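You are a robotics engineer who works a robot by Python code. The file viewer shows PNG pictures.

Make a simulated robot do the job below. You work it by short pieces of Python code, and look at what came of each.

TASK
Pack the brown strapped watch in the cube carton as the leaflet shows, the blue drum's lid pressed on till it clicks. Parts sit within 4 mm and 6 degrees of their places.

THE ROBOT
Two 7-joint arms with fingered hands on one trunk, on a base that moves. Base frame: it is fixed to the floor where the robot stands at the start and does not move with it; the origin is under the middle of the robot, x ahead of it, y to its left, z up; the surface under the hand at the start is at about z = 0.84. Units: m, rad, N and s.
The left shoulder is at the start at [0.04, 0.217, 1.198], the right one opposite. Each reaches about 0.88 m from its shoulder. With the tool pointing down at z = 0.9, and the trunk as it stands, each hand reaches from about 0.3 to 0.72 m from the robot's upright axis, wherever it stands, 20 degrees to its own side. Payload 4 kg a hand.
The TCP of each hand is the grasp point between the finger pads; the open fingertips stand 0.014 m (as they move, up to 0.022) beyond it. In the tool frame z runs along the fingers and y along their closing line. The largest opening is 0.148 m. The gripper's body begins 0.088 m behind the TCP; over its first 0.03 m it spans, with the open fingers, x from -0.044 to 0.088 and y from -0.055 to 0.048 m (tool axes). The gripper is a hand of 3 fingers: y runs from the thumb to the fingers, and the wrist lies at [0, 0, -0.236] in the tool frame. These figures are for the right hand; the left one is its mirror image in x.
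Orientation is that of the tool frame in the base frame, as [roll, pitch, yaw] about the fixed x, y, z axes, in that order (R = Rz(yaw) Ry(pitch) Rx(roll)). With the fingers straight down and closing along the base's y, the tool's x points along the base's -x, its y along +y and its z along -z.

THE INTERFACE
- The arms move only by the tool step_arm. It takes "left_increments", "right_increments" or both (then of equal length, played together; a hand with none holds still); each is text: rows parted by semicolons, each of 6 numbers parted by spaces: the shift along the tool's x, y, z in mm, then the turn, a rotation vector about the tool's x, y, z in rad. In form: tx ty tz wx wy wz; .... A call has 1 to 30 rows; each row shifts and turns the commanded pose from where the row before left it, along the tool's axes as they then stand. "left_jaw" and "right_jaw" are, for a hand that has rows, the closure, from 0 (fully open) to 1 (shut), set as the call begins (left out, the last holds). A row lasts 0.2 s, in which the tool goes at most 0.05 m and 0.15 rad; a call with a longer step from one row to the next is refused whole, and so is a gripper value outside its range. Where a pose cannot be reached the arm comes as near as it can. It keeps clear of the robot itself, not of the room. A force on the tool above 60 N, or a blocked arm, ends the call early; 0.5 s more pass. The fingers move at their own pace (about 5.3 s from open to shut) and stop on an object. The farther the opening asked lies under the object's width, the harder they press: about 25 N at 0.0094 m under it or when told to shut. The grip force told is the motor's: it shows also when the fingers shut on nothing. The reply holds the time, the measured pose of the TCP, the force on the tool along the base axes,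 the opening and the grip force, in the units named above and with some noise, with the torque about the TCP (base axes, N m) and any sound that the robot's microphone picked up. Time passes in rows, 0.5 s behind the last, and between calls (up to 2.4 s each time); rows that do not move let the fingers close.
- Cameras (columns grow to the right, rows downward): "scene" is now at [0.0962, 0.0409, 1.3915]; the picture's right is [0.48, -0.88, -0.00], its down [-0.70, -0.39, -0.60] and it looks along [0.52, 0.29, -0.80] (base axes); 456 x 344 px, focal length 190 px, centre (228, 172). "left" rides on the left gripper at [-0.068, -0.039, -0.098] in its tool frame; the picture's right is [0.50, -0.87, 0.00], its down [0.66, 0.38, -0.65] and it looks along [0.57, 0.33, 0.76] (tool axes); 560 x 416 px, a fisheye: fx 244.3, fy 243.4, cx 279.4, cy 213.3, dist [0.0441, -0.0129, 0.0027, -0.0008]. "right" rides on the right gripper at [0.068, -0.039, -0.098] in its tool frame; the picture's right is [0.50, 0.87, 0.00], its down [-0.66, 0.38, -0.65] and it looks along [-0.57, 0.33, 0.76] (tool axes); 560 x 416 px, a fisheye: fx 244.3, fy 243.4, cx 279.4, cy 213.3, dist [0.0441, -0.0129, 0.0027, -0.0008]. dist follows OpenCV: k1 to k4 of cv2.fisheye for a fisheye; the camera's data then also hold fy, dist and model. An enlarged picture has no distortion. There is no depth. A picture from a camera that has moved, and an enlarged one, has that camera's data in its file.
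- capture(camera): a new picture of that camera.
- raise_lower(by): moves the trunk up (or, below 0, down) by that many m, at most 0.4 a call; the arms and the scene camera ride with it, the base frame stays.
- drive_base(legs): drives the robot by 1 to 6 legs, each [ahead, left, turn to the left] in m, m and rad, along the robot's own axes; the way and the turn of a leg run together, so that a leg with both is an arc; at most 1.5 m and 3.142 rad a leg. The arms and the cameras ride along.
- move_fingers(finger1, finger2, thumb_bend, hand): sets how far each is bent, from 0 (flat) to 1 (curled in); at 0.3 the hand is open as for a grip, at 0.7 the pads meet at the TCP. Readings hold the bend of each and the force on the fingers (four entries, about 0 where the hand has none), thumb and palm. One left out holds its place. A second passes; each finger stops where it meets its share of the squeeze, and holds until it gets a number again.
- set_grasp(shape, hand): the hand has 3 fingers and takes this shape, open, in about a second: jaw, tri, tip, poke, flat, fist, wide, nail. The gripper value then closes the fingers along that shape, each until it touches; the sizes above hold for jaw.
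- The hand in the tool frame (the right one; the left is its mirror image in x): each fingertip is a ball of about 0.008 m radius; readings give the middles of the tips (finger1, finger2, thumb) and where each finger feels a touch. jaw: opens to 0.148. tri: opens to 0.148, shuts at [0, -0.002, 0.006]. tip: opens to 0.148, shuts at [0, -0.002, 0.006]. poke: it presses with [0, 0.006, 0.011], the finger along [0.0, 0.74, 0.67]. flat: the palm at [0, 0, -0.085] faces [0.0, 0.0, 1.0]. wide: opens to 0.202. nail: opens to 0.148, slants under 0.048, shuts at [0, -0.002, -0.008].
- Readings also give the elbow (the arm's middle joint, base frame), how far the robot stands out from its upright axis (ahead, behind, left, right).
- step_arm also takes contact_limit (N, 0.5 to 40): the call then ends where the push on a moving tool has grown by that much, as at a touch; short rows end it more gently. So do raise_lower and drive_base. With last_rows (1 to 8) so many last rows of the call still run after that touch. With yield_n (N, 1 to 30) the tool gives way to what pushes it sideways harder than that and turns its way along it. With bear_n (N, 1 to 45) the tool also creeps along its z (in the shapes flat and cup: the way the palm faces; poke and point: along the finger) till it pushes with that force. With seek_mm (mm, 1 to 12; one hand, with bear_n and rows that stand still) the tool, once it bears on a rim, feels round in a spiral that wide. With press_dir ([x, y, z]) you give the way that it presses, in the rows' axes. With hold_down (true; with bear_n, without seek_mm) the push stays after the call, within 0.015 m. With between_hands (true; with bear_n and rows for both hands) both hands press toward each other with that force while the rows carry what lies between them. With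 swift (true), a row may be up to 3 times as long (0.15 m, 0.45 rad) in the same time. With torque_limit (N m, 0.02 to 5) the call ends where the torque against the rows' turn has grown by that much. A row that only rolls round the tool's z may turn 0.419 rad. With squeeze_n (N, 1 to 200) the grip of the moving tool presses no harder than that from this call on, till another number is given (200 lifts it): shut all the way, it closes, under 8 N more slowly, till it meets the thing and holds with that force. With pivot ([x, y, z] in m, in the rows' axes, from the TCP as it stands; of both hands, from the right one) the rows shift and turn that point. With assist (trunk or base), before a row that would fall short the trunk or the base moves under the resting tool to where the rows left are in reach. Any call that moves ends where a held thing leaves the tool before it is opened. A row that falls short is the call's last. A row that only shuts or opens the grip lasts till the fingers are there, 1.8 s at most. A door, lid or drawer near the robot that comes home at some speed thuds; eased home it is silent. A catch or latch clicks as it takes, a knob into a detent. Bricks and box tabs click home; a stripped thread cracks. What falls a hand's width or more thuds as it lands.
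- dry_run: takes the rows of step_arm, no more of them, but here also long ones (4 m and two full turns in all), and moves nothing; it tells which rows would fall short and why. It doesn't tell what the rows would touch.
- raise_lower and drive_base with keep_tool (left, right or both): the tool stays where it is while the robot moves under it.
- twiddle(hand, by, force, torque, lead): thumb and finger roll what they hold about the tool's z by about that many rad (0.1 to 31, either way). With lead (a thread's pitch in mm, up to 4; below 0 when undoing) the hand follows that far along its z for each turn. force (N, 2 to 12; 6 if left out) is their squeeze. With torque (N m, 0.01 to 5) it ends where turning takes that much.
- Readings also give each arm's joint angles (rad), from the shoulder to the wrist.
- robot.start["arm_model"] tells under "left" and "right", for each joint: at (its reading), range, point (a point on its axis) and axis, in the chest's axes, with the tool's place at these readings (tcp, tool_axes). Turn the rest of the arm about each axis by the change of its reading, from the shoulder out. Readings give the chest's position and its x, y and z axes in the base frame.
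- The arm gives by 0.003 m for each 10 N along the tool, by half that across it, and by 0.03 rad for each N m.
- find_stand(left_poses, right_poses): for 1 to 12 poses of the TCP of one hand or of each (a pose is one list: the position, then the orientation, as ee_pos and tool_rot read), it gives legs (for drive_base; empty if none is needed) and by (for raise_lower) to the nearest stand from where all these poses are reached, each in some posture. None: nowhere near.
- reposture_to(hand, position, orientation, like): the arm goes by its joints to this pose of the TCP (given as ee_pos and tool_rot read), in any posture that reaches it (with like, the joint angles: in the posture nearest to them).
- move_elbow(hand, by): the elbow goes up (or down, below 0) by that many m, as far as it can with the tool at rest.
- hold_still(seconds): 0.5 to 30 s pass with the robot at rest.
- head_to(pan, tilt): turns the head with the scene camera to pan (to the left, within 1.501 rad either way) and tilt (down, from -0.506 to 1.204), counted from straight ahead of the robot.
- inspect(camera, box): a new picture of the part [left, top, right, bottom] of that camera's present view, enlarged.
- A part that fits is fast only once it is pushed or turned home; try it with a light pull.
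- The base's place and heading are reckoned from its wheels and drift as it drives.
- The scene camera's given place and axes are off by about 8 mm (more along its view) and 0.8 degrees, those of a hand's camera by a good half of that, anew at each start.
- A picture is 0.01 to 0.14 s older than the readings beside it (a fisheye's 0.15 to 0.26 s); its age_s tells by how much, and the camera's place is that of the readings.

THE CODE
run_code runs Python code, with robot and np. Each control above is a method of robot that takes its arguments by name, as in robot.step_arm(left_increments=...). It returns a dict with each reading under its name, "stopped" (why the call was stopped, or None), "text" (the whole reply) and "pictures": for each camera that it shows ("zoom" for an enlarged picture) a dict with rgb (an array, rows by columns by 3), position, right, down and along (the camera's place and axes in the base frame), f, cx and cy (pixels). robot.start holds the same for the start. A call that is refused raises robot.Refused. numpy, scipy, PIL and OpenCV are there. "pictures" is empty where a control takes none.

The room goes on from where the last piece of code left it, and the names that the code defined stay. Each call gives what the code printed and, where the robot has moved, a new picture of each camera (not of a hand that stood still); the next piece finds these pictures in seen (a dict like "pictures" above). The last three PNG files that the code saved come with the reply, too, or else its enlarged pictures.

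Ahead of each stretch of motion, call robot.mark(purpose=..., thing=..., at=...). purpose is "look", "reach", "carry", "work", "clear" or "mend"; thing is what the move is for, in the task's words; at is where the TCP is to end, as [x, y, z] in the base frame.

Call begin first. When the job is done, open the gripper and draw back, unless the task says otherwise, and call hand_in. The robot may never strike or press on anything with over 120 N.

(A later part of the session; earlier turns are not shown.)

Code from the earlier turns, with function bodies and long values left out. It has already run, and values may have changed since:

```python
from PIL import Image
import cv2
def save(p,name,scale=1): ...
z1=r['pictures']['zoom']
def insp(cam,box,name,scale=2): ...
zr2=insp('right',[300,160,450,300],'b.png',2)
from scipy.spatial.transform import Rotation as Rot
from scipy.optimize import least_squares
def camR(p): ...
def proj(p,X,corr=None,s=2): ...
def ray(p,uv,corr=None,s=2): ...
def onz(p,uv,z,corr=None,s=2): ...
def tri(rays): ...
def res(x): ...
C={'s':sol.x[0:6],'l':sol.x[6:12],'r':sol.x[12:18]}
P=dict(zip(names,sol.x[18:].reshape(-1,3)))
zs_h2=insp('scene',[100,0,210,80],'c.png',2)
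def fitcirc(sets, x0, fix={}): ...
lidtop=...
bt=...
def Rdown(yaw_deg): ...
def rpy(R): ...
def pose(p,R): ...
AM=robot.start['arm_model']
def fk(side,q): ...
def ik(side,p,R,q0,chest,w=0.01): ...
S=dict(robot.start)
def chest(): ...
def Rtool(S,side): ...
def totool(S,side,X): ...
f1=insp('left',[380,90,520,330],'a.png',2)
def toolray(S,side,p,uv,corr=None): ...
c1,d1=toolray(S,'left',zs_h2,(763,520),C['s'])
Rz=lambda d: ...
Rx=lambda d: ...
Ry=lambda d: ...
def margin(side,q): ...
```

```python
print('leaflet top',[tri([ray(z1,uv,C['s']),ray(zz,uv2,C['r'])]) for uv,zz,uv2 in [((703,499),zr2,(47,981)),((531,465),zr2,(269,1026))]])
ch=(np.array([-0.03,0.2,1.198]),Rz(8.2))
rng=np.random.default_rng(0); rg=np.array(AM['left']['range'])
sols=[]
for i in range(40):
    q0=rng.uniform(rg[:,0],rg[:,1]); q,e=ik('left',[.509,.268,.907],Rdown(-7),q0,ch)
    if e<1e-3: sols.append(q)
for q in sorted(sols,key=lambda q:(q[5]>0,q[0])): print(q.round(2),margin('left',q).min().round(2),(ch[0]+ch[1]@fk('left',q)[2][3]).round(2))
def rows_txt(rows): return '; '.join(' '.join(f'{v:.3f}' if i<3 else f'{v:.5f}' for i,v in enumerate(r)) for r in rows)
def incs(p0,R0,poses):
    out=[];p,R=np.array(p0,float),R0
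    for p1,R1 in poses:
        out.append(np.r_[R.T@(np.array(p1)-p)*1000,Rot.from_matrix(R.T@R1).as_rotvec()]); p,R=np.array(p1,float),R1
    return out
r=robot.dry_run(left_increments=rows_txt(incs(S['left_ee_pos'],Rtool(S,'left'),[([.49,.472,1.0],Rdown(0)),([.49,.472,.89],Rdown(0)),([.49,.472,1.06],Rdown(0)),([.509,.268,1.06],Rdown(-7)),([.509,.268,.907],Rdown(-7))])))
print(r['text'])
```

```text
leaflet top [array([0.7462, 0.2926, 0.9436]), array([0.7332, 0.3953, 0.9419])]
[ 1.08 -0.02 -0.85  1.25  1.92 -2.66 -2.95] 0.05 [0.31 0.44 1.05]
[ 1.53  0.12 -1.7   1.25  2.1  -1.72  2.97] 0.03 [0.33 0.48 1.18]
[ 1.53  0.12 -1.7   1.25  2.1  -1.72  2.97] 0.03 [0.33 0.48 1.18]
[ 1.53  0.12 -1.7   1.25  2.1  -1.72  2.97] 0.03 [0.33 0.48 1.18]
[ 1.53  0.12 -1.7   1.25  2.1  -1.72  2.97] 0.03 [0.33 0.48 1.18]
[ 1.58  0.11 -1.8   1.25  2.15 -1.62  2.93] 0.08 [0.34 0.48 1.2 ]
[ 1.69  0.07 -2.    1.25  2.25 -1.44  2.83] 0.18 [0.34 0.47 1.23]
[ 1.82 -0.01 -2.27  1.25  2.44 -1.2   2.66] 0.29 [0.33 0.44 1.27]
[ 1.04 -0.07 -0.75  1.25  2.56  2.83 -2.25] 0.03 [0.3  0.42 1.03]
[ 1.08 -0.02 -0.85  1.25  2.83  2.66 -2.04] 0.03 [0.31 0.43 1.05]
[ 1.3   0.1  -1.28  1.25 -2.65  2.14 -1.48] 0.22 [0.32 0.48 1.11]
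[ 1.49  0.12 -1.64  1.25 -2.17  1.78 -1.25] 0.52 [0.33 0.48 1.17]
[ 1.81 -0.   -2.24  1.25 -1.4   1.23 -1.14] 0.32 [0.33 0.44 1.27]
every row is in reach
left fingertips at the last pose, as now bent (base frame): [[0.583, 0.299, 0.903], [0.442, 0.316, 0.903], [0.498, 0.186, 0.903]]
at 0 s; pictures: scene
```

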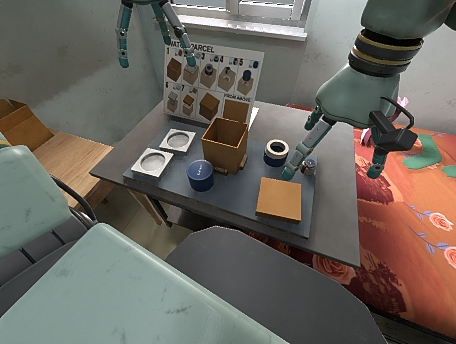

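```python
qL0=np.array(S['left_joint angles'])
qA,e=ik('left',[.49,.472,1.02],Rdown(0),np.array([1.65,.5,-1.8,1.4,-1.9,1.7,-1.3]),ch); print(qA,e)
for s in np.linspace(0,1,11):
    p_,R_,pts=fk('left',qL0+(qA-qL0)*s); print(round(s,1),ch[0]+ch[1]@p_,(ch[1]@R_)[:,2],ch[0]+ch[1]@pts[3])
# handover in robot frame
for H in ([.42,0,1.16],[.46,0,1.15]):
  print(H)
  for sd,sg,q0 in (('left',1,qA),('right',-1,np.array([1.6,.5,-1.7,1.4,-2,1.8,1.8]))):
    for y in (-60,-30,0,30,60):
        q=q0.copy()
        for s in np.linspace(0,1,7):
            R_=ch[1]@Rx(-90*sg*s)@Rdown(y); p_=ch[0]*[1,1,0]+ch[1]@(np.array(H)+[0,sg*.25*(1-s),-.15*(1-s)])
            q,e=ik(sd,p_,R_,q,ch)
        print(sd,y,R_[:,2].round(2),q.round(2),round(e,4),margin(sd,q).min().round(2),fk(sd,q)[2][3].round(2))
```

```text
[ 1.8187  0.5669 -1.8199  1.4639 -1.9043  1.79   -1.411 ] 8.77658225254369e-07
0.0 [0.3451 0.6544 1.2217] [ 0.0065  0.0036 -1.    ] [0.0644 0.6646 1.4546]
0.1 [0.2915 0.738  1.2122] [ 0.0964 -0.0624 -0.9934] [-0.0059  0.7071  1.4231]
0.2 [0.2477 0.7884 1.1681] [ 0.1649 -0.1618 -0.973 ] [-0.0557  0.741   1.3692]
0.3 [0.23   0.8031 1.1031] [ 0.2074 -0.2831 -0.9364] [-0.0772  0.7655  1.3025]
0.4 [0.2432 0.7846 1.036 ] [ 0.2135 -0.4069 -0.8882] [-0.0676  0.7799  1.2354]
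0.5 [0.281  0.7391 0.9828] [ 0.1761 -0.5086 -0.8428] [-0.0295  0.7836  1.1799]
0.6 [0.3311 0.6764 0.9523] [ 0.1007 -0.5619 -0.8211] [0.0299 0.7759 1.146 ]
0.7 [0.3812 0.6078 0.9449] [ 0.0107 -0.5442 -0.8389] [0.1    0.7566 1.1396]
0.8 [0.4241 0.5452 0.956 ] [-0.0576 -0.4417 -0.8953] [0.169  0.7257 1.1617]
0.9 [0.4593 0.4981 0.981 ] [-0.0676 -0.2547 -0.9647] [0.2257 0.6839 1.2088]
1.0 [0.49  0.472 1.02 ] [ 0. -0. -1.] [0.2618 0.6323 1.2733]
[0.42, 0, 1.16]
left -60 [ 0.14 -0.99 -0.  ] [ 1.11  0.84 -1.09  2.07 -0.85  0.58 -2.21] 0.0 0.44 [ 0.28  0.47 -0.1 ]
left -30 [ 0.14 -0.99 -0.  ] [ 1.08  0.83 -1.05  2.07 -0.9   0.6  -1.65] 0.0 0.44 [ 0.28  0.47 -0.11]
left 0 [ 0.14 -0.99 -0.  ] [ 1.05  0.81 -1.    2.07 -0.96  0.63 -1.09] 0.0 0.44 [ 0.28  0.46 -0.12]
left 30 [ 0.14 -0.99 -0.  ] [ 1.01  0.79 -0.94  2.07 -1.04  0.67 -0.52] 0.0 0.44 [ 0.28  0.46 -0.13]
left 60 [ 0.14 -0.99 -0.  ] [ 0.95  0.76 -0.85  2.07 -1.13  0.73  0.06] 0.0 0.44 [ 0.28  0.45 -0.14]
right -60 [-0.14  0.99 -0.  ] [ 0.64 -0.11  0.16  2.07 -2.37  2.2   2.97] 0.0 0.03 [ 0.28 -0.18 -0.27]
right -30 [-0.14  0.99 -0.  ] [ 0.9   0.71 -0.77  2.07 -1.24  0.79  2.73] 0.0 0.27 [ 0.28 -0.44 -0.16]
right 0 [-0.14  0.99 -0.  ] [ 0.96  0.75 -0.86  2.07 -1.14  0.72  2.16] 0.0 0.44 [ 0.28 -0.45 -0.14]
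right 30 [-0.14  0.99 -0.  ] [ 1.01  0.78 -0.94  2.07 -1.06  0.67  1.6 ] 0.0 0.44 [ 0.28 -0.46 -0.13]
right 60 [-0.14  0.99 -0.  ] [ 1.05  0.8  -0.99  2.07 -0.99  0.63  1.03] 0.0 0.44 [ 0.28 -0.46 -0.12]
[0.46, 0, 1.15]
left -60 [ 0.14 -0.99 -0.  ] [ 1.1   0.77 -1.06  1.9  -0.85  0.71 -2.33] 0.0 0.61 [ 0.29  0.45 -0.11]
left -30 [ 0.14 -0.99 -0.  ] [ 1.07  0.76 -1.02  1.9  -0.9   0.73 -1.77] 0.0 0.61 [ 0.29  0.45 -0.12]
left 0 [ 0.14 -0.99 -0.  ] [ 1.04  0.74 -0.97  1.9  -0.96  0.76 -1.22] 0.0 0.61 [ 0.29  0.44 -0.13]
left 30 [ 0.14 -0.99 -0.  ] [ 1.    0.72 -0.9   1.9  -1.03  0.8  -0.65] 0.0 0.61 [ 0.29  0.44 -0.14]
left 60 [ 0.14 -0.99 -0.  ] [ 0.95  0.69 -0.82  1.9  -1.13  0.86 -0.08] 0.0 0.61 [ 0.29  0.43 -0.15]
right -60 [-0.14  0.99 -0.  ] [ 0.67  0.    0.05  1.9  -2.2   1.98  2.97] 0.0 0.03 [ 0.29 -0.22 -0.27]
right -30 [-0.14  0.99 -0.  ] [ 0.91  0.64 -0.75  1.9  -1.23  0.91  2.59] 0.0 0.41 [ 0.29 -0.42 -0.17]
right 0 [-0.14  0.99 -0.  ] [ 0.96  0.68 -0.84  1.9  -1.13  0.84  2.02] 0.0 0.61 [ 0.29 -0.43 -0.15]
right 30 [-0.14  0.99 -0.  ] [ 1.    0.71 -0.9   1.9  -1.05  0.79  1.46] 0.0 0.61 [ 0.29 -0.44 -0.14]
right 60 [-0.14  0.99 -0.  ] [ 1.03  0.73 -0.96  1.9  -0.98  0.76  0.9 ] 0.0 0.61 [ 0.29 -0.44 -0.13]
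at 0 s; pictures: none, as the robot has not moved
```

```python
LOG=[]
def upd(r,show=None):
    global S
    S.update({k:v for k,v in r.items() if k!='pictures'}); LOG.append(r['text'])
    if r.get('stopped'): print('STOPPED:',r['stopped'])
    known=set(robot.start.keys())
    for k in r:
        if k not in known: print(k,':',r[k])
    for sd in ([show] if isinstance(show,str) else show or []):
        R=Rtool(S,sd)
        print(f"t={S['clock']} {sd} pos",S[sd+'_ee_pos'],'yaw %.2f'%np.degrees(np.arctan2(-R[0,1],R[1,1])),'z',R[:,2].round(3),'F',S[sd+'_contact_force'],'M',S[sd+'_moment'],'w',S[sd+'_width'],'grip',S[sd+'_grip_force'],'ff',S[sd+'_finger forces'])
    return r
def tips(sd):
    T=np.array(S[sd+'_fingertips']); print(sd,S[sd+'_shape'],'bend',S[sd+'_bend'],'r',np.hypot(T[:,0],T[:,1]),'z',T[:,2])
robot.mark(purpose='reach',thing='bottom foam insert',at=[0.49,0.472,0.89])
r=upd(robot.drive_base(legs=[[-0.02,0.2,0.143]],keep_tool='right'),['left','right'])
print(r['text'])
```

```text
t=4.7 left pos [0.3478, 0.6583, 1.2161] yaw 8.46 z [-0.001 -0.001 -1.   ] F [0.4, -0.7, 1.0] M [0.0, 0.03, 0.04] w 0.148 grip 0.0 ff [0.1, 0.0, 0.0, 0.0, 0.0, 0.0]
t=4.7 right pos [0.3833, 0.0038, 1.1418] yaw 0.21 z [-0.005  0.002 -1.   ] F [0.7, -0.4, 0.0] M [-0.01, 0.0, 0.01] w 0.1477 grip 0.0 ff [0.1, 0.1, 0.0, 0.1, 0.0, 0.0]
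clock: 4.7
left_ee_pos: [0.3478, 0.6583, 1.2161]
left_tool_rot: [-3.141, -0.001, -2.994]
left_contact_force: [0.4, -0.7, 1.0]
left_moment: [0.0, 0.03, 0.04]
left_width: 0.148
left_grip_force: 0.0
left_shape: jaw
left_bend: [0.3, 0.3, 0.3]
left_finger forces: [0.1, 0.0, 0.0, 0.0, 0.0, 0.0]
left_fingertips: [[-0.0711, 0.0411, 0.0059], [0.0712, 0.041, 0.006], [-0.0003, -0.082, 0.0065]]
left_joint angles: [-0.363, 2.423, 0.382, 1.531, -1.349, 1.81, -1.881]
left_elbow: [0.0663, 0.6649, 1.4508]
right_ee_pos: [0.3833, 0.0038, 1.1418]
right_tool_rot: [3.14, -0.005, -3.138]
right_contact_force: [0.7, -0.4, 0.0]
right_moment: [-0.01, 0.0, 0.01]
right_width: 0.1477
right_grip_force: 0.0
right_shape: jaw
right_bend: [0.3, 0.3, 0.3]
right_finger forces: [0.1, 0.1, 0.0, 0.1, 0.0, 0.0]
right_fingertips: [[0.071, 0.0412, 0.006], [-0.0711, 0.0413, 0.0061], [-0.0003, -0.082, 0.0058]]
right_joint angles: [1.974, 0.934, -1.456, 2.066, -1.984, 2.311, 2.073]
right_elbow: [0.2933, -0.2503, 1.2978]
trunk travel left (down, up): [-0.369, 0.137]
robot x, y, heading: [-0.0369, 0.1999, 0.149]
stands out: [0.541, 0.276, 0.524, 0.56]
chest position: [-0.0294, 0.1989, 1.1966]
chest axes: [[0.989, 0.1482, -0.0036], [-0.1482, 0.989, 0.0001], [0.0036, 0.0004, 1.0]]
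head pan, tilt: [0.504, 0.925]
at 5 s; pictures: scene, left
```

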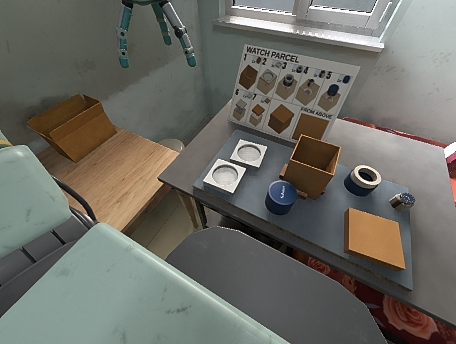

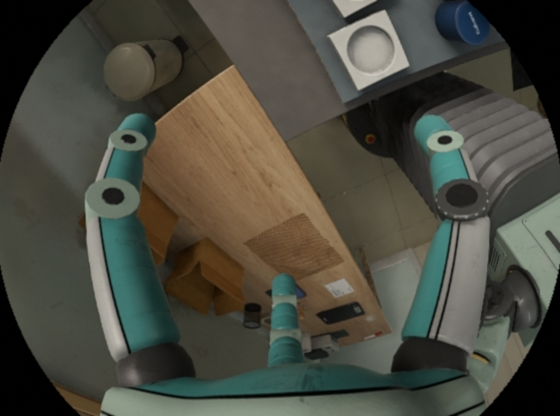

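```python
def fproj(p,X):
    R=camR(p); q=(np.atleast_2d(X)-p['position'])@R
    if p.get('model')=='fisheye':
        rr=np.hypot(q[:,0],q[:,1]); th=np.arctan2(rr,q[:,2]); k=p['dist']; td=th*(1+k[0]*th**2+k[1]*th**4+k[2]*th**6+k[3]*th**8)
        return np.stack([p['f']*td*q[:,0]/rr+p['cx'],p['fy']*td*q[:,1]/rr+p['cy']],1)
    return np.stack([p['f']*q[:,0]/q[:,2]+p['cx'],p['f']*q[:,1]/q[:,2]+p['cy']],1)
def look(cam,X,pad=8,name=None):
    r=robot.capture(camera=cam); p=r['pictures'][cam]; uv=fproj(p,np.array(X)); H,W=p['rgb'].shape[:2]
    lo=np.maximum(uv.min(0)-pad,0); hi=np.minimum(uv.max(0)+pad,[W,H])
    z=robot.inspect(camera=cam,box=[int(lo[0]),int(lo[1]),int(np.ceil(hi[0])),int(np.ceil(hi[1]))])['pictures']['zoom']; z['cam']=cam[0]
    if name: save(z,name,2)
    return z
def sq(c,side,yaw):
    return np.array(c)+(np.array([[-1,1,0],[-1,-1,0],[1,-1,0],[1,1,0]])*side/2)@Rz(yaw).T   # NL NR FR FL
def circ(c,r,n=48):
    a=np.linspace(0,2*np.pi,n,endpoint=False); return np.array(c[:3])+np.stack([r*np.cos(a),r*np.sin(a),0*a],1)
def overlay(z,polys,name,corr=None,pts=None):
    im=cv2.resize(z['rgb'],None,fx=2,fy=2,interpolation=cv2.INTER_CUBIC).copy()
    for X in polys:
        uv=proj(z,X,corr)-0.5
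        cv2.polylines(im,[np.round(uv*16).astype(np.int32)],True,(0,255,0),1,cv2.LINE_AA,4)
    if pts is not None:
        for uv in pts: cv2.circle(im,(int(round(uv[0]-.5)),int(round(uv[1]-.5))),2,(255,0,0),-1)
    Image.fromarray(im).save(name)
Q={pre:np.array([P[pre+k] for k in ('NL','NR','FR','FL')]) for pre in 'clAB'}
s_c=look('scene',np.r_[Q['c'],Q['c']-[0,0,.135]]); s_f=look('scene',np.r_[Q['A'],Q['B']]); s_l=look('scene',Q['l'])
r_c=look('right',np.r_[Q['c'],Q['c']-[0,0,.135]]); r_l=look('right',Q['l'])
overlay(s_f,[Q['A'],Q['B']],'a.png',C['s']); overlay(r_c,[Q['c']],'b.png',C['r'])
insp('scene',[228,40,364,140],'c.png',2.5)
```

```text
at 5 s; pictures: a.png, b.png, c.png
```

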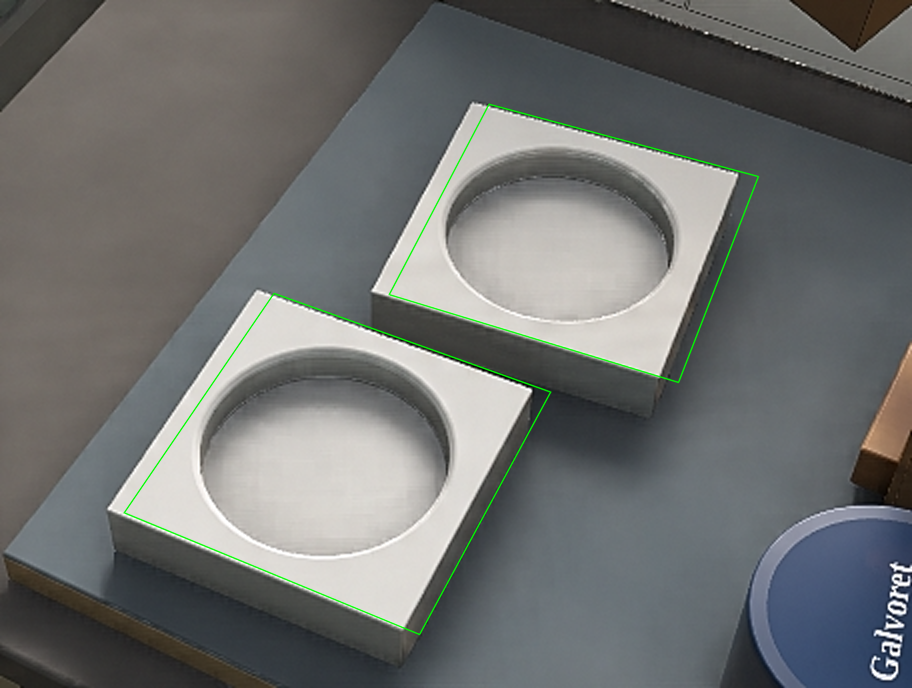

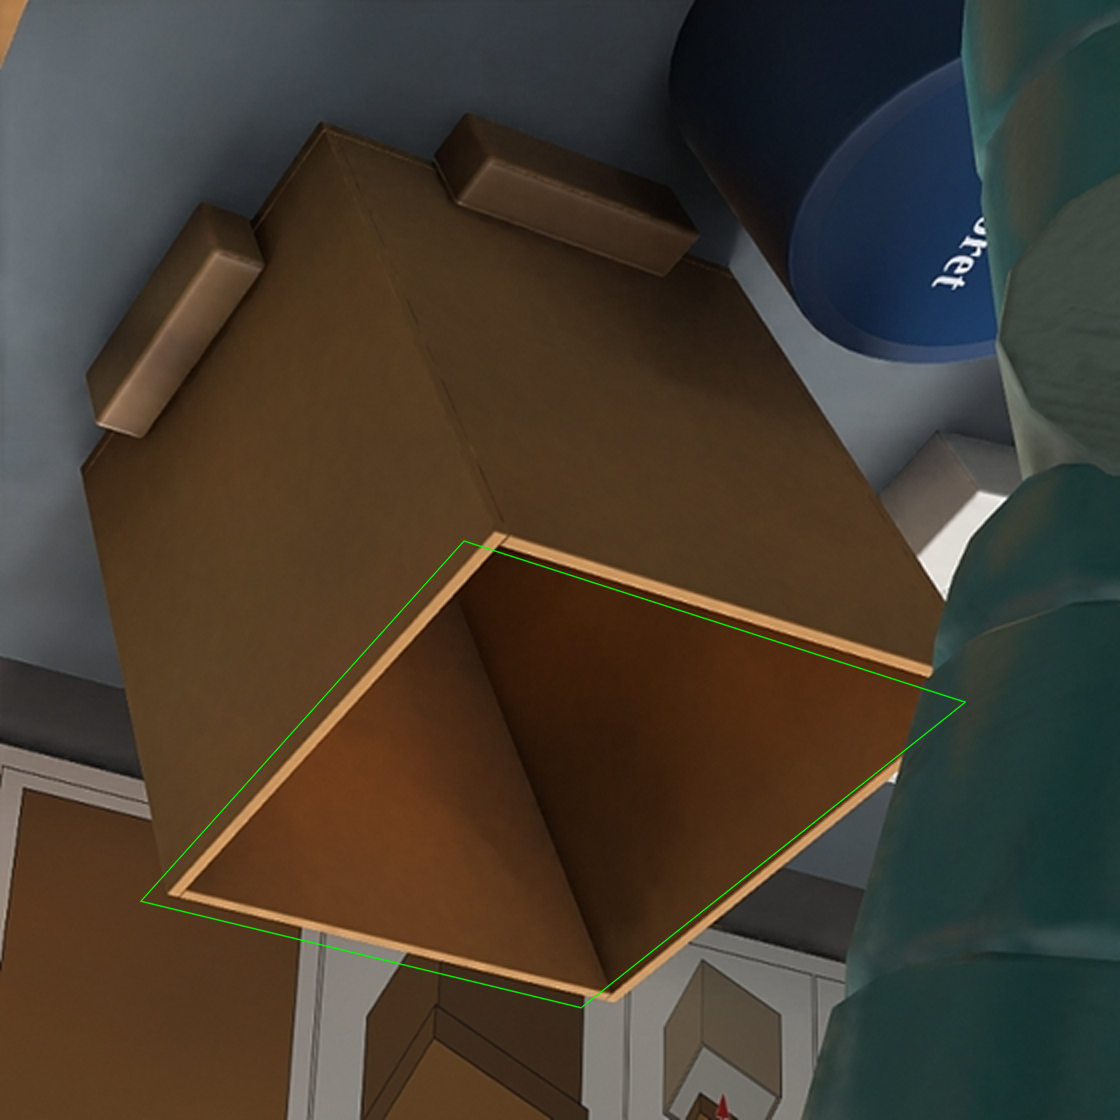

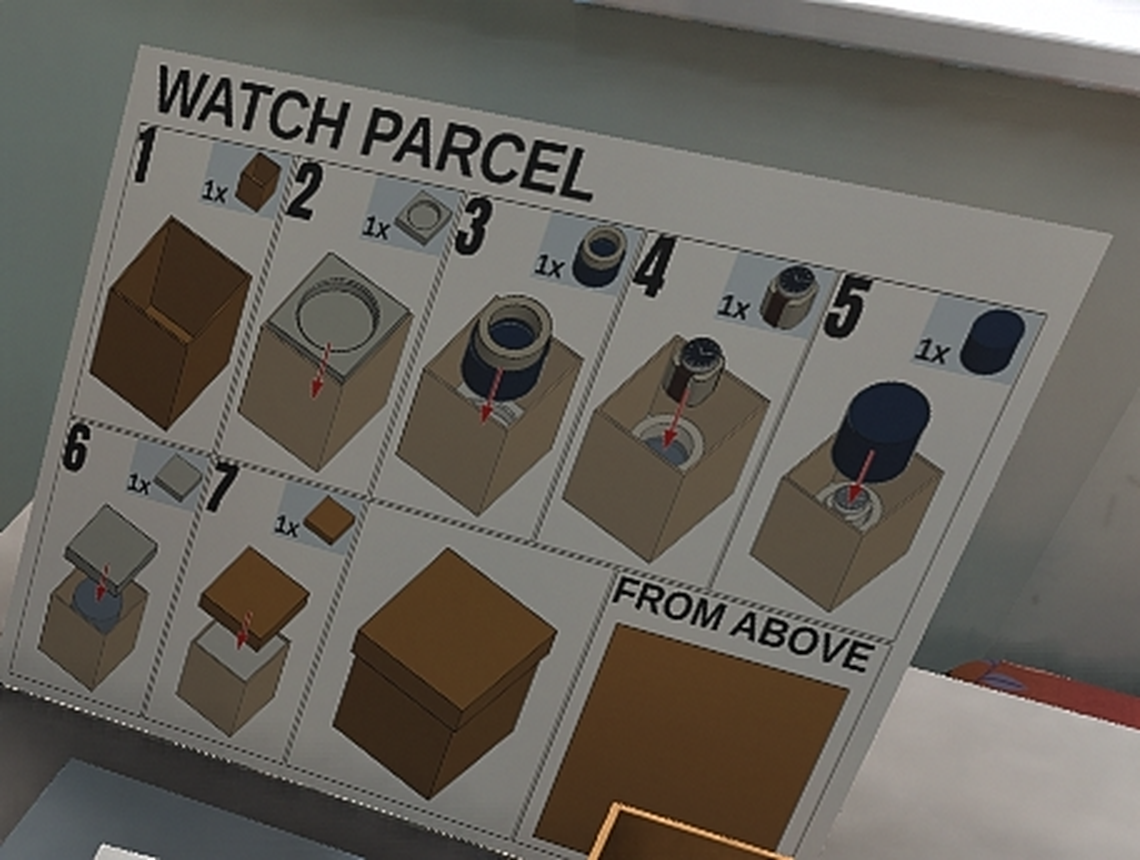

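```python
o2=[('AFL',s_f,'s',(472,102)),('AFR',s_f,'s',(738,173)),('ANR',s_f,'s',(660,377)),('ANL',s_f,'s',(372,291)),('BFL',s_f,'s',(256,291)),('BFR',s_f,'s',(532,388)),('BNR',s_f,'s',(402,629)),('BNL',s_f,'s',(108,509)),('cNR',r_c,'r',(496,531)),('cFR',r_c,'r',(167,894)),('cFL',r_c,'r',(614,1002))]
def TT(x,X): return np.array(X)@Rz(x[2]).T+[x[0],x[1],0]
s=least_squares(lambda x:np.concatenate([proj(z,TT(x,P[n]),C[k])-uv for n,z,k,uv in o2]),[0,0,0.]); drift=s.x; print(drift,s.fun.round(1))
W={'carton':TT(drift,Q['c'].mean(0)),'A':TT(drift,Q['A'].mean(0)),'B':TT(drift,Q['B'].mean(0)),'clid':TT(drift,Q['l'].mean(0)),'dlid':TT(drift,lidtop[0][:3]),'base':TT(drift,bt[0][:3]),'watch':TT(drift,[.595,-.0054,.902])}
Y={'carton':8.15+drift[2],'A':14.65+drift[2],'B':11.05+drift[2],'clid':15.1+drift[2]}
print(W,Y)
tgt=np.r_[W['A'][:2],1.05]
qA,e=ik('left',tgt,Rdown(Y['A']-15),np.array([1.65,.5,-1.8,1.4,-1.9,1.7,-1.3]),chest()); print(qA,e)
robot.mark(purpose='reach',thing='bottom foam insert',at=[float(W['A'][0]),float(W['A'][1]),0.89])
r=upd(robot.reposture_to(hand='left',position=[float(v) for v in tgt],orientation=[float(v) for v in rpy(Rdown(Y['A']-15))],like=[float(v) for v in qA]),'left')
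print(S['left_joint angles'],S['chest position'],S['robot x, y, heading'])
```

```text
[-0.005   0.007  -0.2311] [ 2.8  1.2  5.2  3.1  0.8  4.5  0.7  1.9  1.6  0.4  0.8  2.7 -3.2  3.3 -2.6  0.9  5.8  5.9  3.   3.8 -6.3  3.8]
{'carton': array([0.5051, 0.2729, 0.991 ]), 'A': array([0.488 , 0.4773, 0.8803]), 'B': array([0.3558, 0.4874, 0.8807]), 'clid': array([0.4251, 0.0462, 0.8862]), 'dlid': array([0.3786, 0.2977, 0.9228]), 'base': array([0.5915, 0.1172, 0.9172]), 'watch': array([ 0.59  , -0.0008,  0.902 ])} {'carton': np.float64(7.91885260593736), 'A': np.float64(14.41885260593736), 'B': np.float64(10.81885260593736), 'clid': np.float64(14.86885260593736)}
[ 1.8827  0.566  -1.8238  1.4441 -1.883   1.8458 -1.4751] 1.524816823127285e-06
t=10.7 left pos [0.4886, 0.4759, 1.0497] yaw -0.38 z [ 0.     0.001 -1.   ] F [0.1, 0.5, 0.5] M [-0.02, 0.0, -0.01] w 0.148 grip 0.1 ff [0.0, 0.0, 0.1, 0.1, 0.0, 0.0]
[1.89, 0.572, -1.82, 1.47, -1.883, 1.847, -1.454] [-0.0291, 0.199, 1.1973] [-0.0369, 0.1998, 0.149]
at 11 s; pictures: scene, left
```

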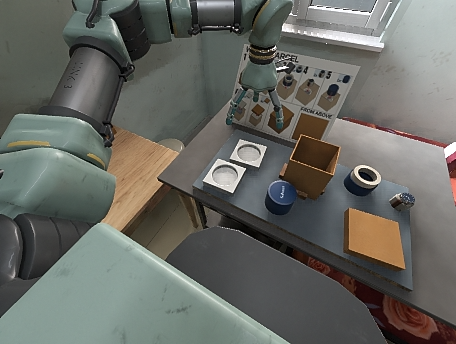

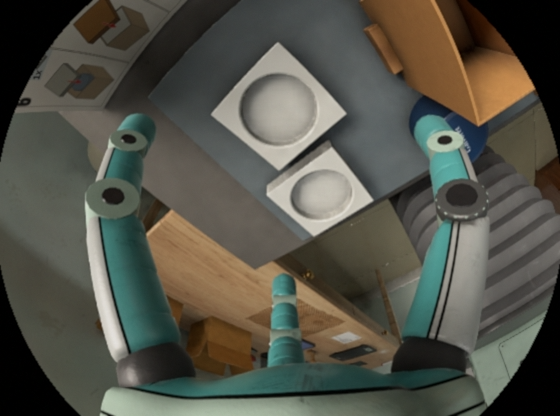

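```python
from scipy.ndimage import map_coordinates, gaussian_filter
def edgepts(z,uv,nrm,rng_=12,pol=0,sig=0.8,minc=2.0):
    # uv,nrm in 2x px; returns strongest edge along normals (pol: +1 brighter along normal, -1 darker, 0 any colour change)
    img=gaussian_filter(z['rgb'].astype(float),(sig,sig,0)); H,Wd=img.shape[:2]
    t=np.arange(-rng_,rng_+.01,0.25); out=[];idx=[]
    for i,(u,n) in enumerate(zip(uv,nrm)):
        pts=(u[None]+t[:,None]*n[None])/2-0.5
        if pts.min()<1 or pts[:,0].max()>Wd-2 or pts[:,1].max()>H-2: continue
        v=np.stack([map_coordinates(img[...,k],[pts[:,1],pts[:,0]],order=1) for k in range(3)],1)
        g=gaussian_filter(v,(4,0),order=(1,0),mode='nearest')*8
        m=np.linalg.norm(g,axis=1) if pol==0 else pol*g.sum(1)/1.7
        j=np.argmax(m)
        if m[j]<minc or j<2 or j>len(t)-3: continue
        out.append(u+t[j]*n); idx.append(i)
    return np.array(out).reshape(-1,2),np.array(idx,int)
def fitline(z,a,b,rng_=12,pol=0,n=30,lo=.06,hi=.94):
    a=np.array(a,float);b=np.array(b,float); d=(b-a)/np.linalg.norm(b-a); nn=np.array([-d[1],d[0]])
    uv=a+np.linspace(lo,hi,n)[:,None]*(b-a); pts,_=edgepts(z,uv,[nn]*n,rng_,pol)
    if len(pts)<4: return None,np.zeros((0,2))
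    best=None
    for i in range(len(pts)):
        for j in range(i+3,len(pts)):
            e=pts[j]-pts[i]; e/=np.linalg.norm(e); m=np.abs((pts-pts[i])@[-e[1],e[0]])<1.0
            if best is None or m.sum()>best.sum(): best=m
    pts=pts[best]; c_=pts.mean(0); nn=np.linalg.svd(pts-c_)[2][1]
    return np.r_[nn,-nn@c_],pts
def quad(z,uv,rng_=12,pol=0):
    L=[fitline(z,uv[i],uv[(i+1)%4],rng_,pol) for i in range(4)]
    cs=[]
    for i in range(4):
        x=np.cross(L[i-1][0],L[i][0]); cs.append(x[:2]/x[2])
    return np.array(cs),[l[1] for l in L]
def sqinfo(q):
    return q.mean(0),np.array([np.linalg.norm(q[i]-q[(i+1)%4]) for i in range(4)]),np.array([np.degrees(np.arctan2(*(q[(i+1)%4]-q[i])[1::-1]))%90 for i in range(4)])
l_A=look('left',sq(W['A'],.108,Y['A'])); l_B=look('left',sq(W['B'],.108,Y['B']))
for z,k,nm in ((l_A,'A','a.png'),(l_B,'B','b.png')):
    cs,pts=quad(z,proj(z,sq(W[k],.108,Y[k]),C['l']),25); z['cs']=cs
    print(k,cs.round(1),sqinfo(np.array([onz(z,u,.8805,C['l']) for u in cs])))
    overlay(z,[sq(W[k],.108,Y[k])],nm,C['l'],np.r_[cs,np.concatenate(pts)])
```

```text
A [[ 574.2 1084.5]
 [ 997.4  707.6]
 [ 566.1  157.1]
 [ 144.8  713.8]] (array([0.4863, 0.4774, 0.8805]), array([0.1089, 0.1089, 0.1088, 0.1091]), array([15.1164, 14.9796, 14.9991, 14.9149]))
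B [[ 496.9  979.8]
 [1031.6  669.9]
 [ 661.   202.3]
 [  93.1  627.3]] (array([0.3529, 0.4862, 0.8805]), array([0.1091, 0.1093, 0.1089, 0.1095]), array([11.5511, 11.357 , 11.4351, 11.2766]))
at 11 s; pictures: a.png, b.png
```

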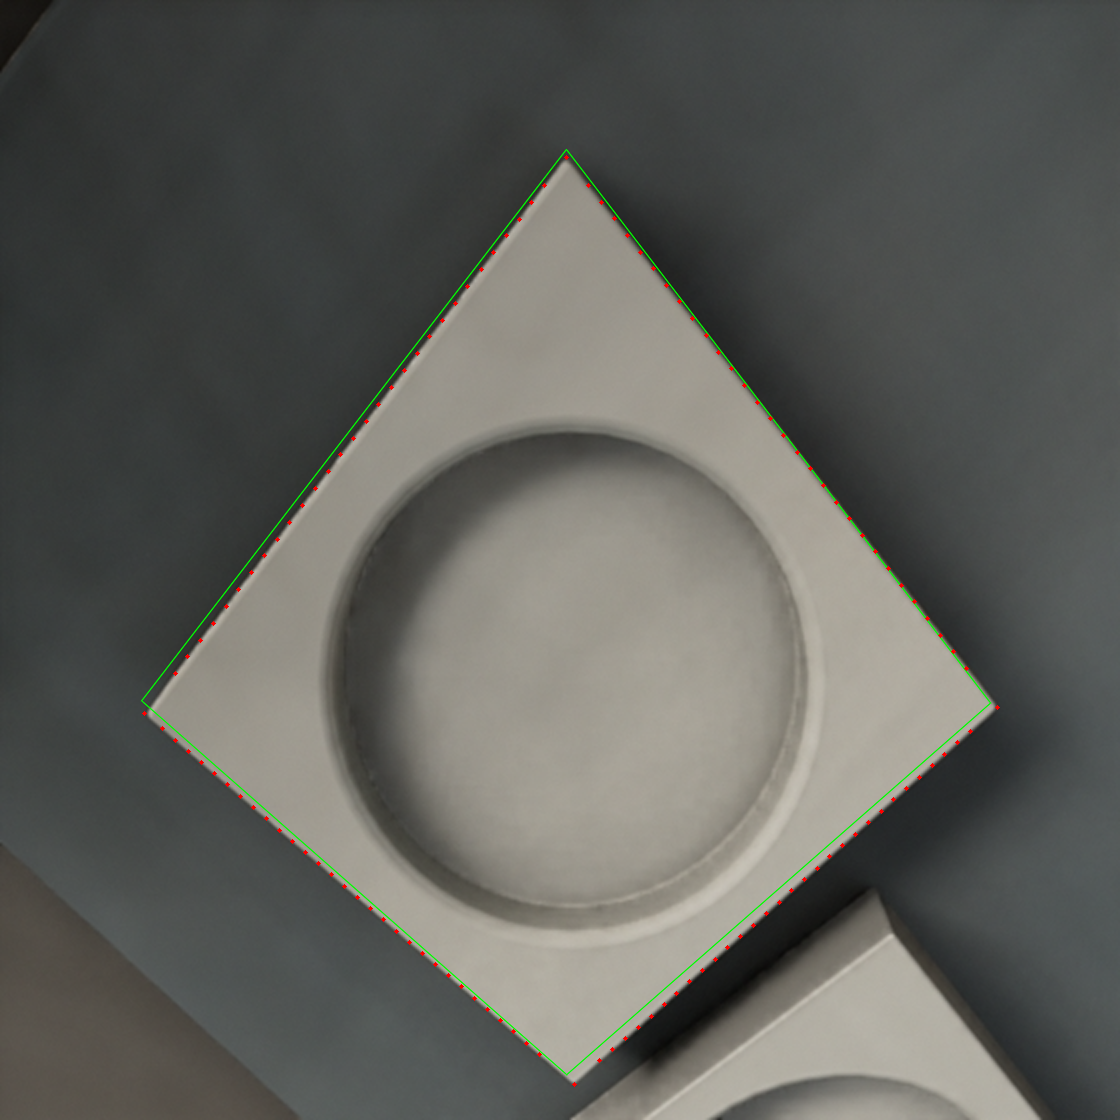

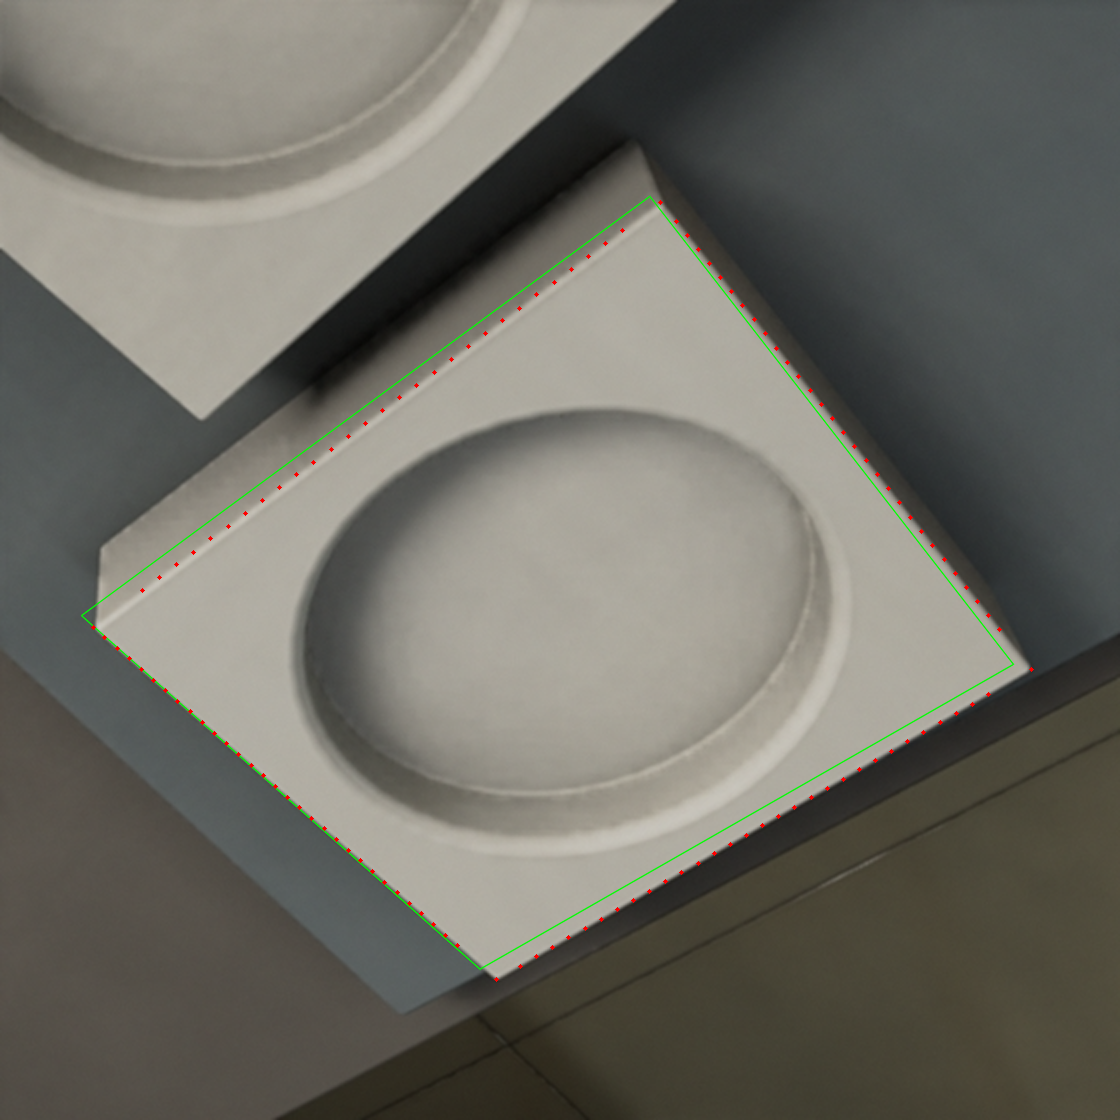

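```python
W['A']=np.array([.4863,.4774,.8805]);Y['A']=15.0;W['B']=np.array([.3529,.4862,.8805]);Y['B']=11.4
for k,z,o,i,f in (('A',l_A,[(320,680),(825,670),(570,948),(570,416)],[(570,431),(807,670),(570,931)],[(570,905),(795,660),(700,855),(450,862)]),('B',l_B,[(292,660),(851,590),(545,857),(600,405)],[(545,837),(832,590),(730,778)],[(545,795),(812,560),(400,762),(720,740)])):
    fo=fitcirc([(z,C['l'],o)],np.r_[W[k],.045],{2:.8805}); x=fo[0]; fi=fitcirc([(z,C['l'],i)],x,{0:x[0],1:x[1],2:.8775}); print(k,fo,fi,fitcirc([(z,C['l'],f)],x,{0:x[0],1:x[1],3:fi[0][3]}))
for t,b_ in (((661,202),(637,141)),((93,627),(101,548))):
    T=onz(l_B,t,.8805,C['l']); c_,d=ray(l_B,b_,C['l']); k=np.dot(T[:2]-c_[:2],d[:2])/np.dot(d[:2],d[:2]); print(T,c_+k*d)
```

```text
A (array([0.4859, 0.4772, 0.8805, 0.0454]), np.float64(4.346803150826995e-05)) (array([0.4859, 0.4772, 0.8775, 0.0429]), np.float64(0.00027288198831515865)) (array([0.4859, 0.4772, 0.8635, 0.0429]), np.float64(0.0007435476982960647))
B (array([0.3523, 0.486 , 0.8805, 0.0454]), np.float64(0.00023854328292395038)) (array([0.3523, 0.486 , 0.8775, 0.0433]), np.float64(0.00036622085799806837)) (array([0.3523, 0.486 , 0.8666, 0.0433]), np.float64(0.0008247455625361401))
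[0.4174 0.4435 0.8805] [0.4174 0.4435 0.86  ]
[0.3958 0.5503 0.8805] [0.3955 0.5499 0.8578]
at 11 s; pictures: none, as the robot has not moved
```

```python
from scipy.spatial.transform import Slerp
def path(p0,R0,wps,v=0.04,w=0.12,n=None,blend=0.04):
    Ps=[np.array(p0,float)]+[np.array(p,float) for p,_ in wps]; Rs=[R0]+[R for _,R in wps]
    seg=[max(np.linalg.norm(Ps[i+1]-Ps[i])/v,Rot.from_matrix(Rs[i].T@Rs[i+1]).magnitude()/w,1e-3) for i in range(len(wps))]
    T=np.r_[0,np.cumsum(seg)]; sl=Slerp(T,Rot.from_matrix(np.array(Rs))); Ps=np.array(Ps)
    lin=lambda t: np.array([np.interp(t,T,Ps[:,k]) for k in range(3)])
    def at(t):
        for i in range(1,len(T)-1):
            b=min(blend/v,seg[i-1]/2,seg[i]/2)
            if abs(t-T[i])<b:
                u=(t-T[i]+b)/(2*b); return (1-u)**2*lin(T[i]-b)+2*u*(1-u)*Ps[i]+u*u*lin(T[i]+b)
        return lin(t)
    if n is None: n=max(1,int(np.ceil(T[-1]+(1.6 if T[-1]>0.5 else 0))))
    wt=np.array([min(1,(i+1)/2.6,(n-i)/2.6) for i in range(n)]); ts=np.cumsum(wt)/wt.sum()*T[-1]; ts[-1]=T[-1]
    return [(at(t),sl(t).as_matrix()) for t in ts]
CMD={}
def cur(sd): return np.array(S[sd+'_ee_pos']),Rtool(S,sd)
def move(sd,wps,jaw=None,v=0.04,w=0.12,n=None,blend=0.04,hold=0,dry=False,frm=None,**kw):
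    p0,R0=frm or cur(sd); ps=path(p0,R0,wps,v,w,n,blend); rows=incs(p0,R0,ps)+[np.zeros(6)]*hold
    a={sd+'_increments':rows_txt(rows)}
    if dry: print(len(rows),robot.dry_run(**a)['text']); return ps
    if jaw is not None: a[sd+'_jaw']=float(jaw)
    r=upd(robot.step_arm(**a,**kw),sd); CMD[sd]=ps[-1]; return r
def mark(purpose,thing,at): robot.mark(purpose=purpose,thing=thing,at=[round(float(v),4) for v in at])
W['A'][:2]=[.4861,.4773]
r=upd(robot.set_grasp(shape='flat',hand='left'),'left'); tips('left')
r=move('left',[(np.r_[W['A'][:2],0.925],Rdown(Y['A']-15))],jaw=0.3); tips('left'); print(r['text'])
```

```text
t=11.6 left pos [0.4885, 0.4761, 1.0497] yaw -0.38 z [-0.001 -0.001 -1.   ] F [-0.1, 0.5, 0.0] M [-0.03, 0.0, -0.03] w 0.1421 grip 0.1 ff [0.1, 0.0, 0.0, 0.0, 0.1, 0.0]
left flat bend [0.59, 0.59, 0.76] r [0.0221 0.021  0.0308] z [ 0.0154  0.0151 -0.0073]
left joints allow a turn about the tool's z of : [1.745, -4.712]
t=13.2 left pos [0.4877, 0.4795, 0.9225] yaw -0.38 z [-0.001  0.001 -1.   ] F [0.7, 0.6, 0.1] M [-0.03, -0.01, -0.02] w 0.1421 grip 0.2 ff [0.0, 0.1, 0.0, 0.0, 0.1, 0.0]
left flat bend [0.61, 0.6, 0.77] r [0.0179 0.0169 0.0337] z [ 0.0146  0.0144 -0.0116]
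clock: 13.2
left_ee_pos: [0.4877, 0.4795, 0.9225]
left_tool_rot: [3.141, -0.001, 3.135]
left_contact_force: [0.7, 0.6, 0.1]
left_moment: [-0.03, -0.01, -0.02]
left_width: 0.1421
left_grip_force: 0.2
left_shape: flat
left_bend: [0.61, 0.6, 0.77]
left_finger forces: [0.0, 0.1, 0.0, 0.0, 0.1, 0.0]
left_fingertips: [[-0.0135, 0.0118, 0.0146], [0.0147, 0.0083, 0.0144], [0.0003, 0.0337, -0.0116]]
left_joint angles: [1.655, 0.588, -1.833, 1.508, -1.974, 1.625, -1.311]
left_elbow: [0.2625, 0.641, 1.2178]
right_ee_pos: [0.3833, 0.0035, 1.1418]
right_tool_rot: [3.14, -0.005, -3.138]
right_contact_force: [-0.1, 0.2, 0.9]
right_moment: [0.02, 0.02, 0.01]
right_width: 0.1477
right_grip_force: 0.1
right_shape: jaw
right_bend: [0.3, 0.3, 0.3]
right_finger forces: [0.0, 0.0, 0.1, 0.0, 0.0, 0.0]
right_fingertips: [[0.071, 0.0412, 0.006], [-0.0711, 0.0413, 0.0061], [-0.0003, -0.082, 0.0058]]
right_joint angles: [1.976, 0.935, -1.454, 2.07, -1.983, 2.313, 2.075]
right_elbow: [0.2933, -0.2503, 1.2978]
left joints allow a turn about the tool's z of: [1.745, -4.712]
trunk travel left (down, up): [-0.369, 0.137]
robot x, y, heading: [-0.0369, 0.1998, 0.149]
stands out: [0.644, 0.276, 0.47, 0.56]
chest position: [-0.0292, 0.1991, 1.1973]
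chest axes: [[0.9889, 0.1482, -0.0045], [-0.1482, 0.989, 0.0004], [0.0045, 0.0003, 1.0]]
head pan, tilt: [0.504, 0.925]
at 13 s; pictures: scene, left
```

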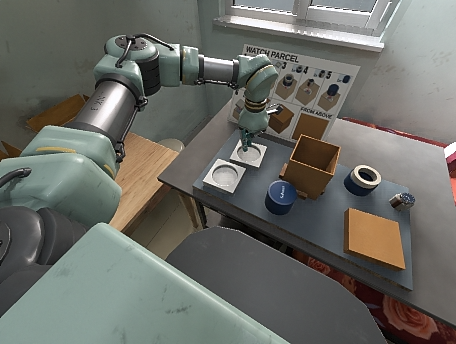

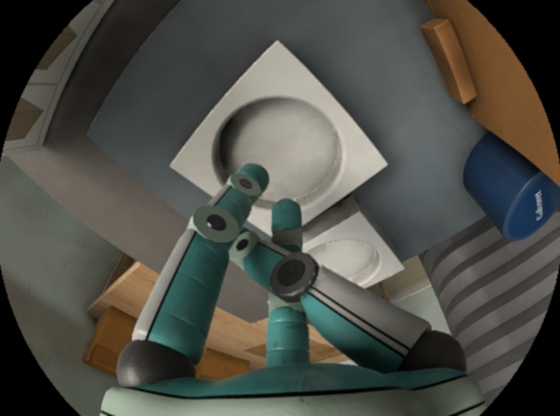

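```python
f1=insp('left',[110,140,470,400],'a.png',2)
p0,R0=cur('left'); f2=look('scene',[p0+[0,.06,.14],p0+[0,-.1,.14],p0+[0,0,-.04]],4,'b.png')
r=upd(robot.capture(camera='left')); print(r['text'])
```

```text
taken : 
taken
at 13 s; pictures: a.png, b.png
```

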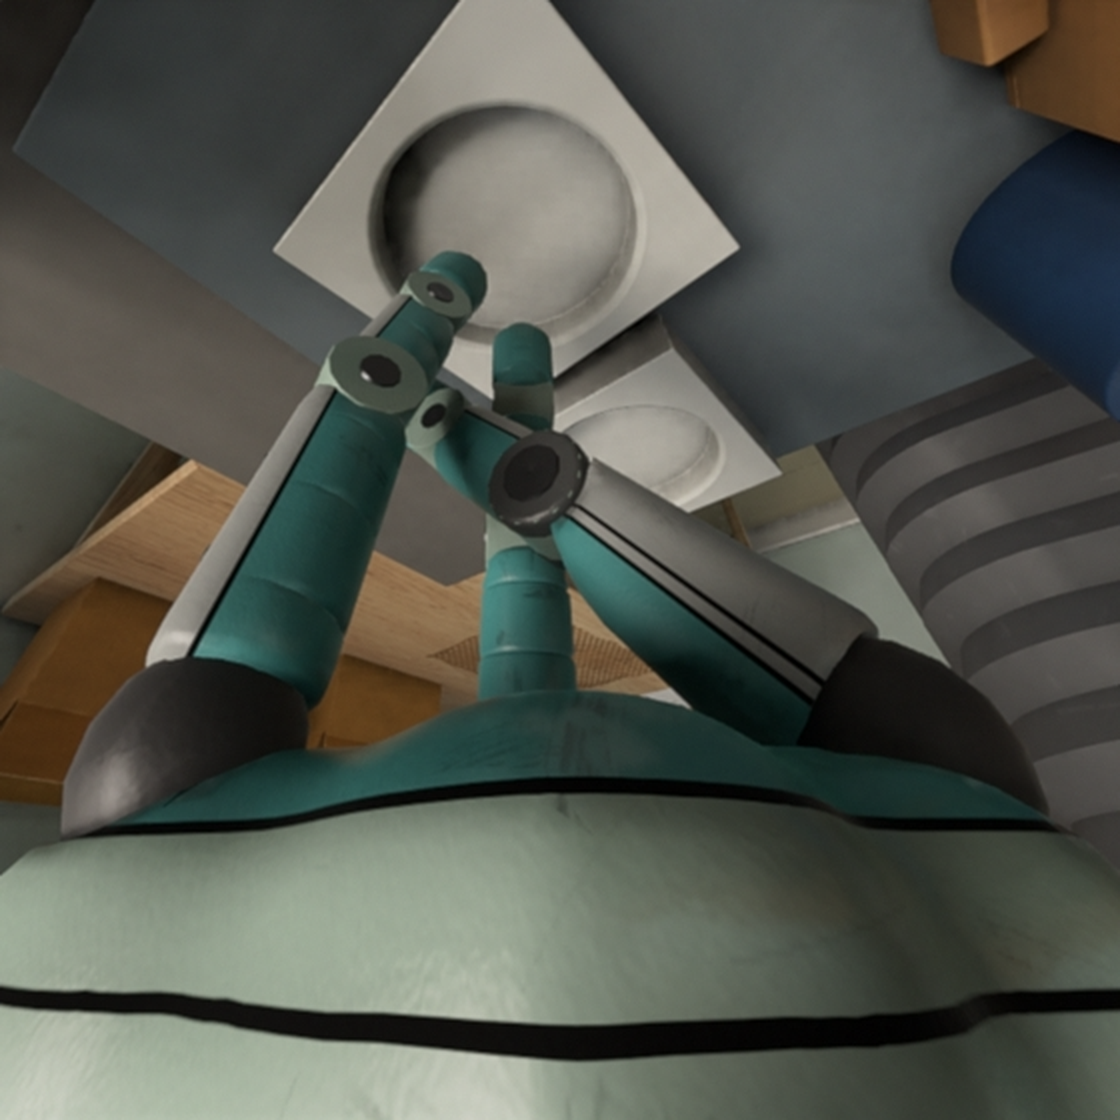

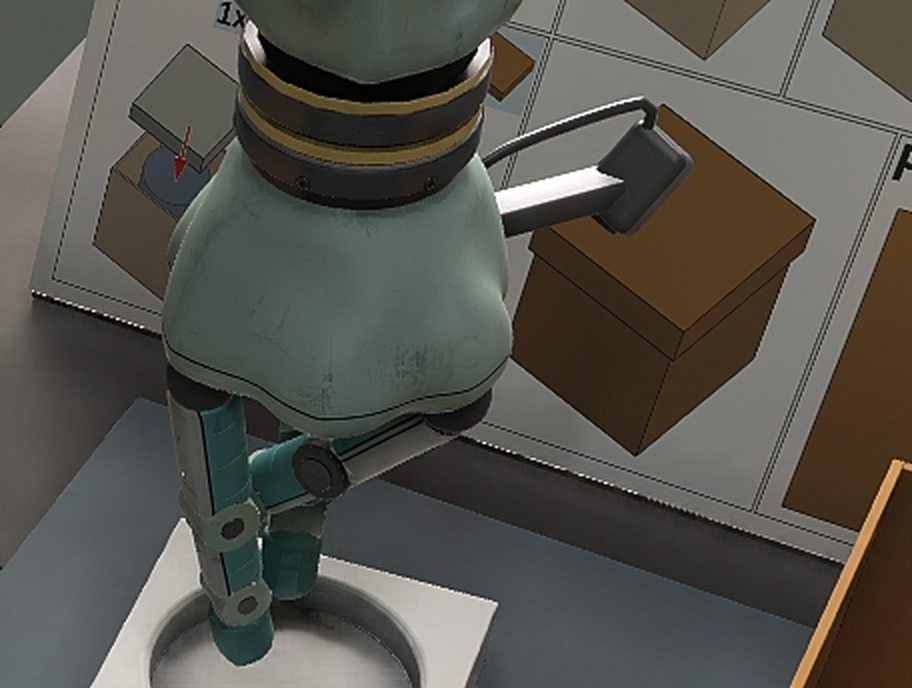

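```python
mark('reach','bottom foam insert',np.r_[W['A'][:2],.889])
r=upd(robot.move_fingers(finger1=0.59,finger2=0.59,thumb_bend=0.59,hand='left'),'left'); tips('left'); print(S['left_fingertips'])
f1=insp('left',[110,30,470,400],'a.png',2)
```

```text
left_mean force : [0.01, -0.22, -0.11]
right_mean force : [0.0, 0.08, 0.12]
t=14.6 left pos [0.4876, 0.4797, 0.9224] yaw -0.38 z [-0.001 -0.001 -1.   ] F [-0.8, 1.0, 0.7] M [-0.02, -0.03, 0.0] w 0.0316 grip 0.1 ff [0.0, 0.0, 0.1, 0.0, 0.1, 0.1]
left fingers bend [0.5, 0.49, 0.31] r [0.0411 0.0439 0.0085] z [0.0125 0.0129 0.0099]
[[-0.0353, 0.021, 0.0125], [0.0378, 0.0224, 0.0129], [-0.0003, -0.0085, 0.0099]]
at 15 s; pictures: scene, left, a.png
```

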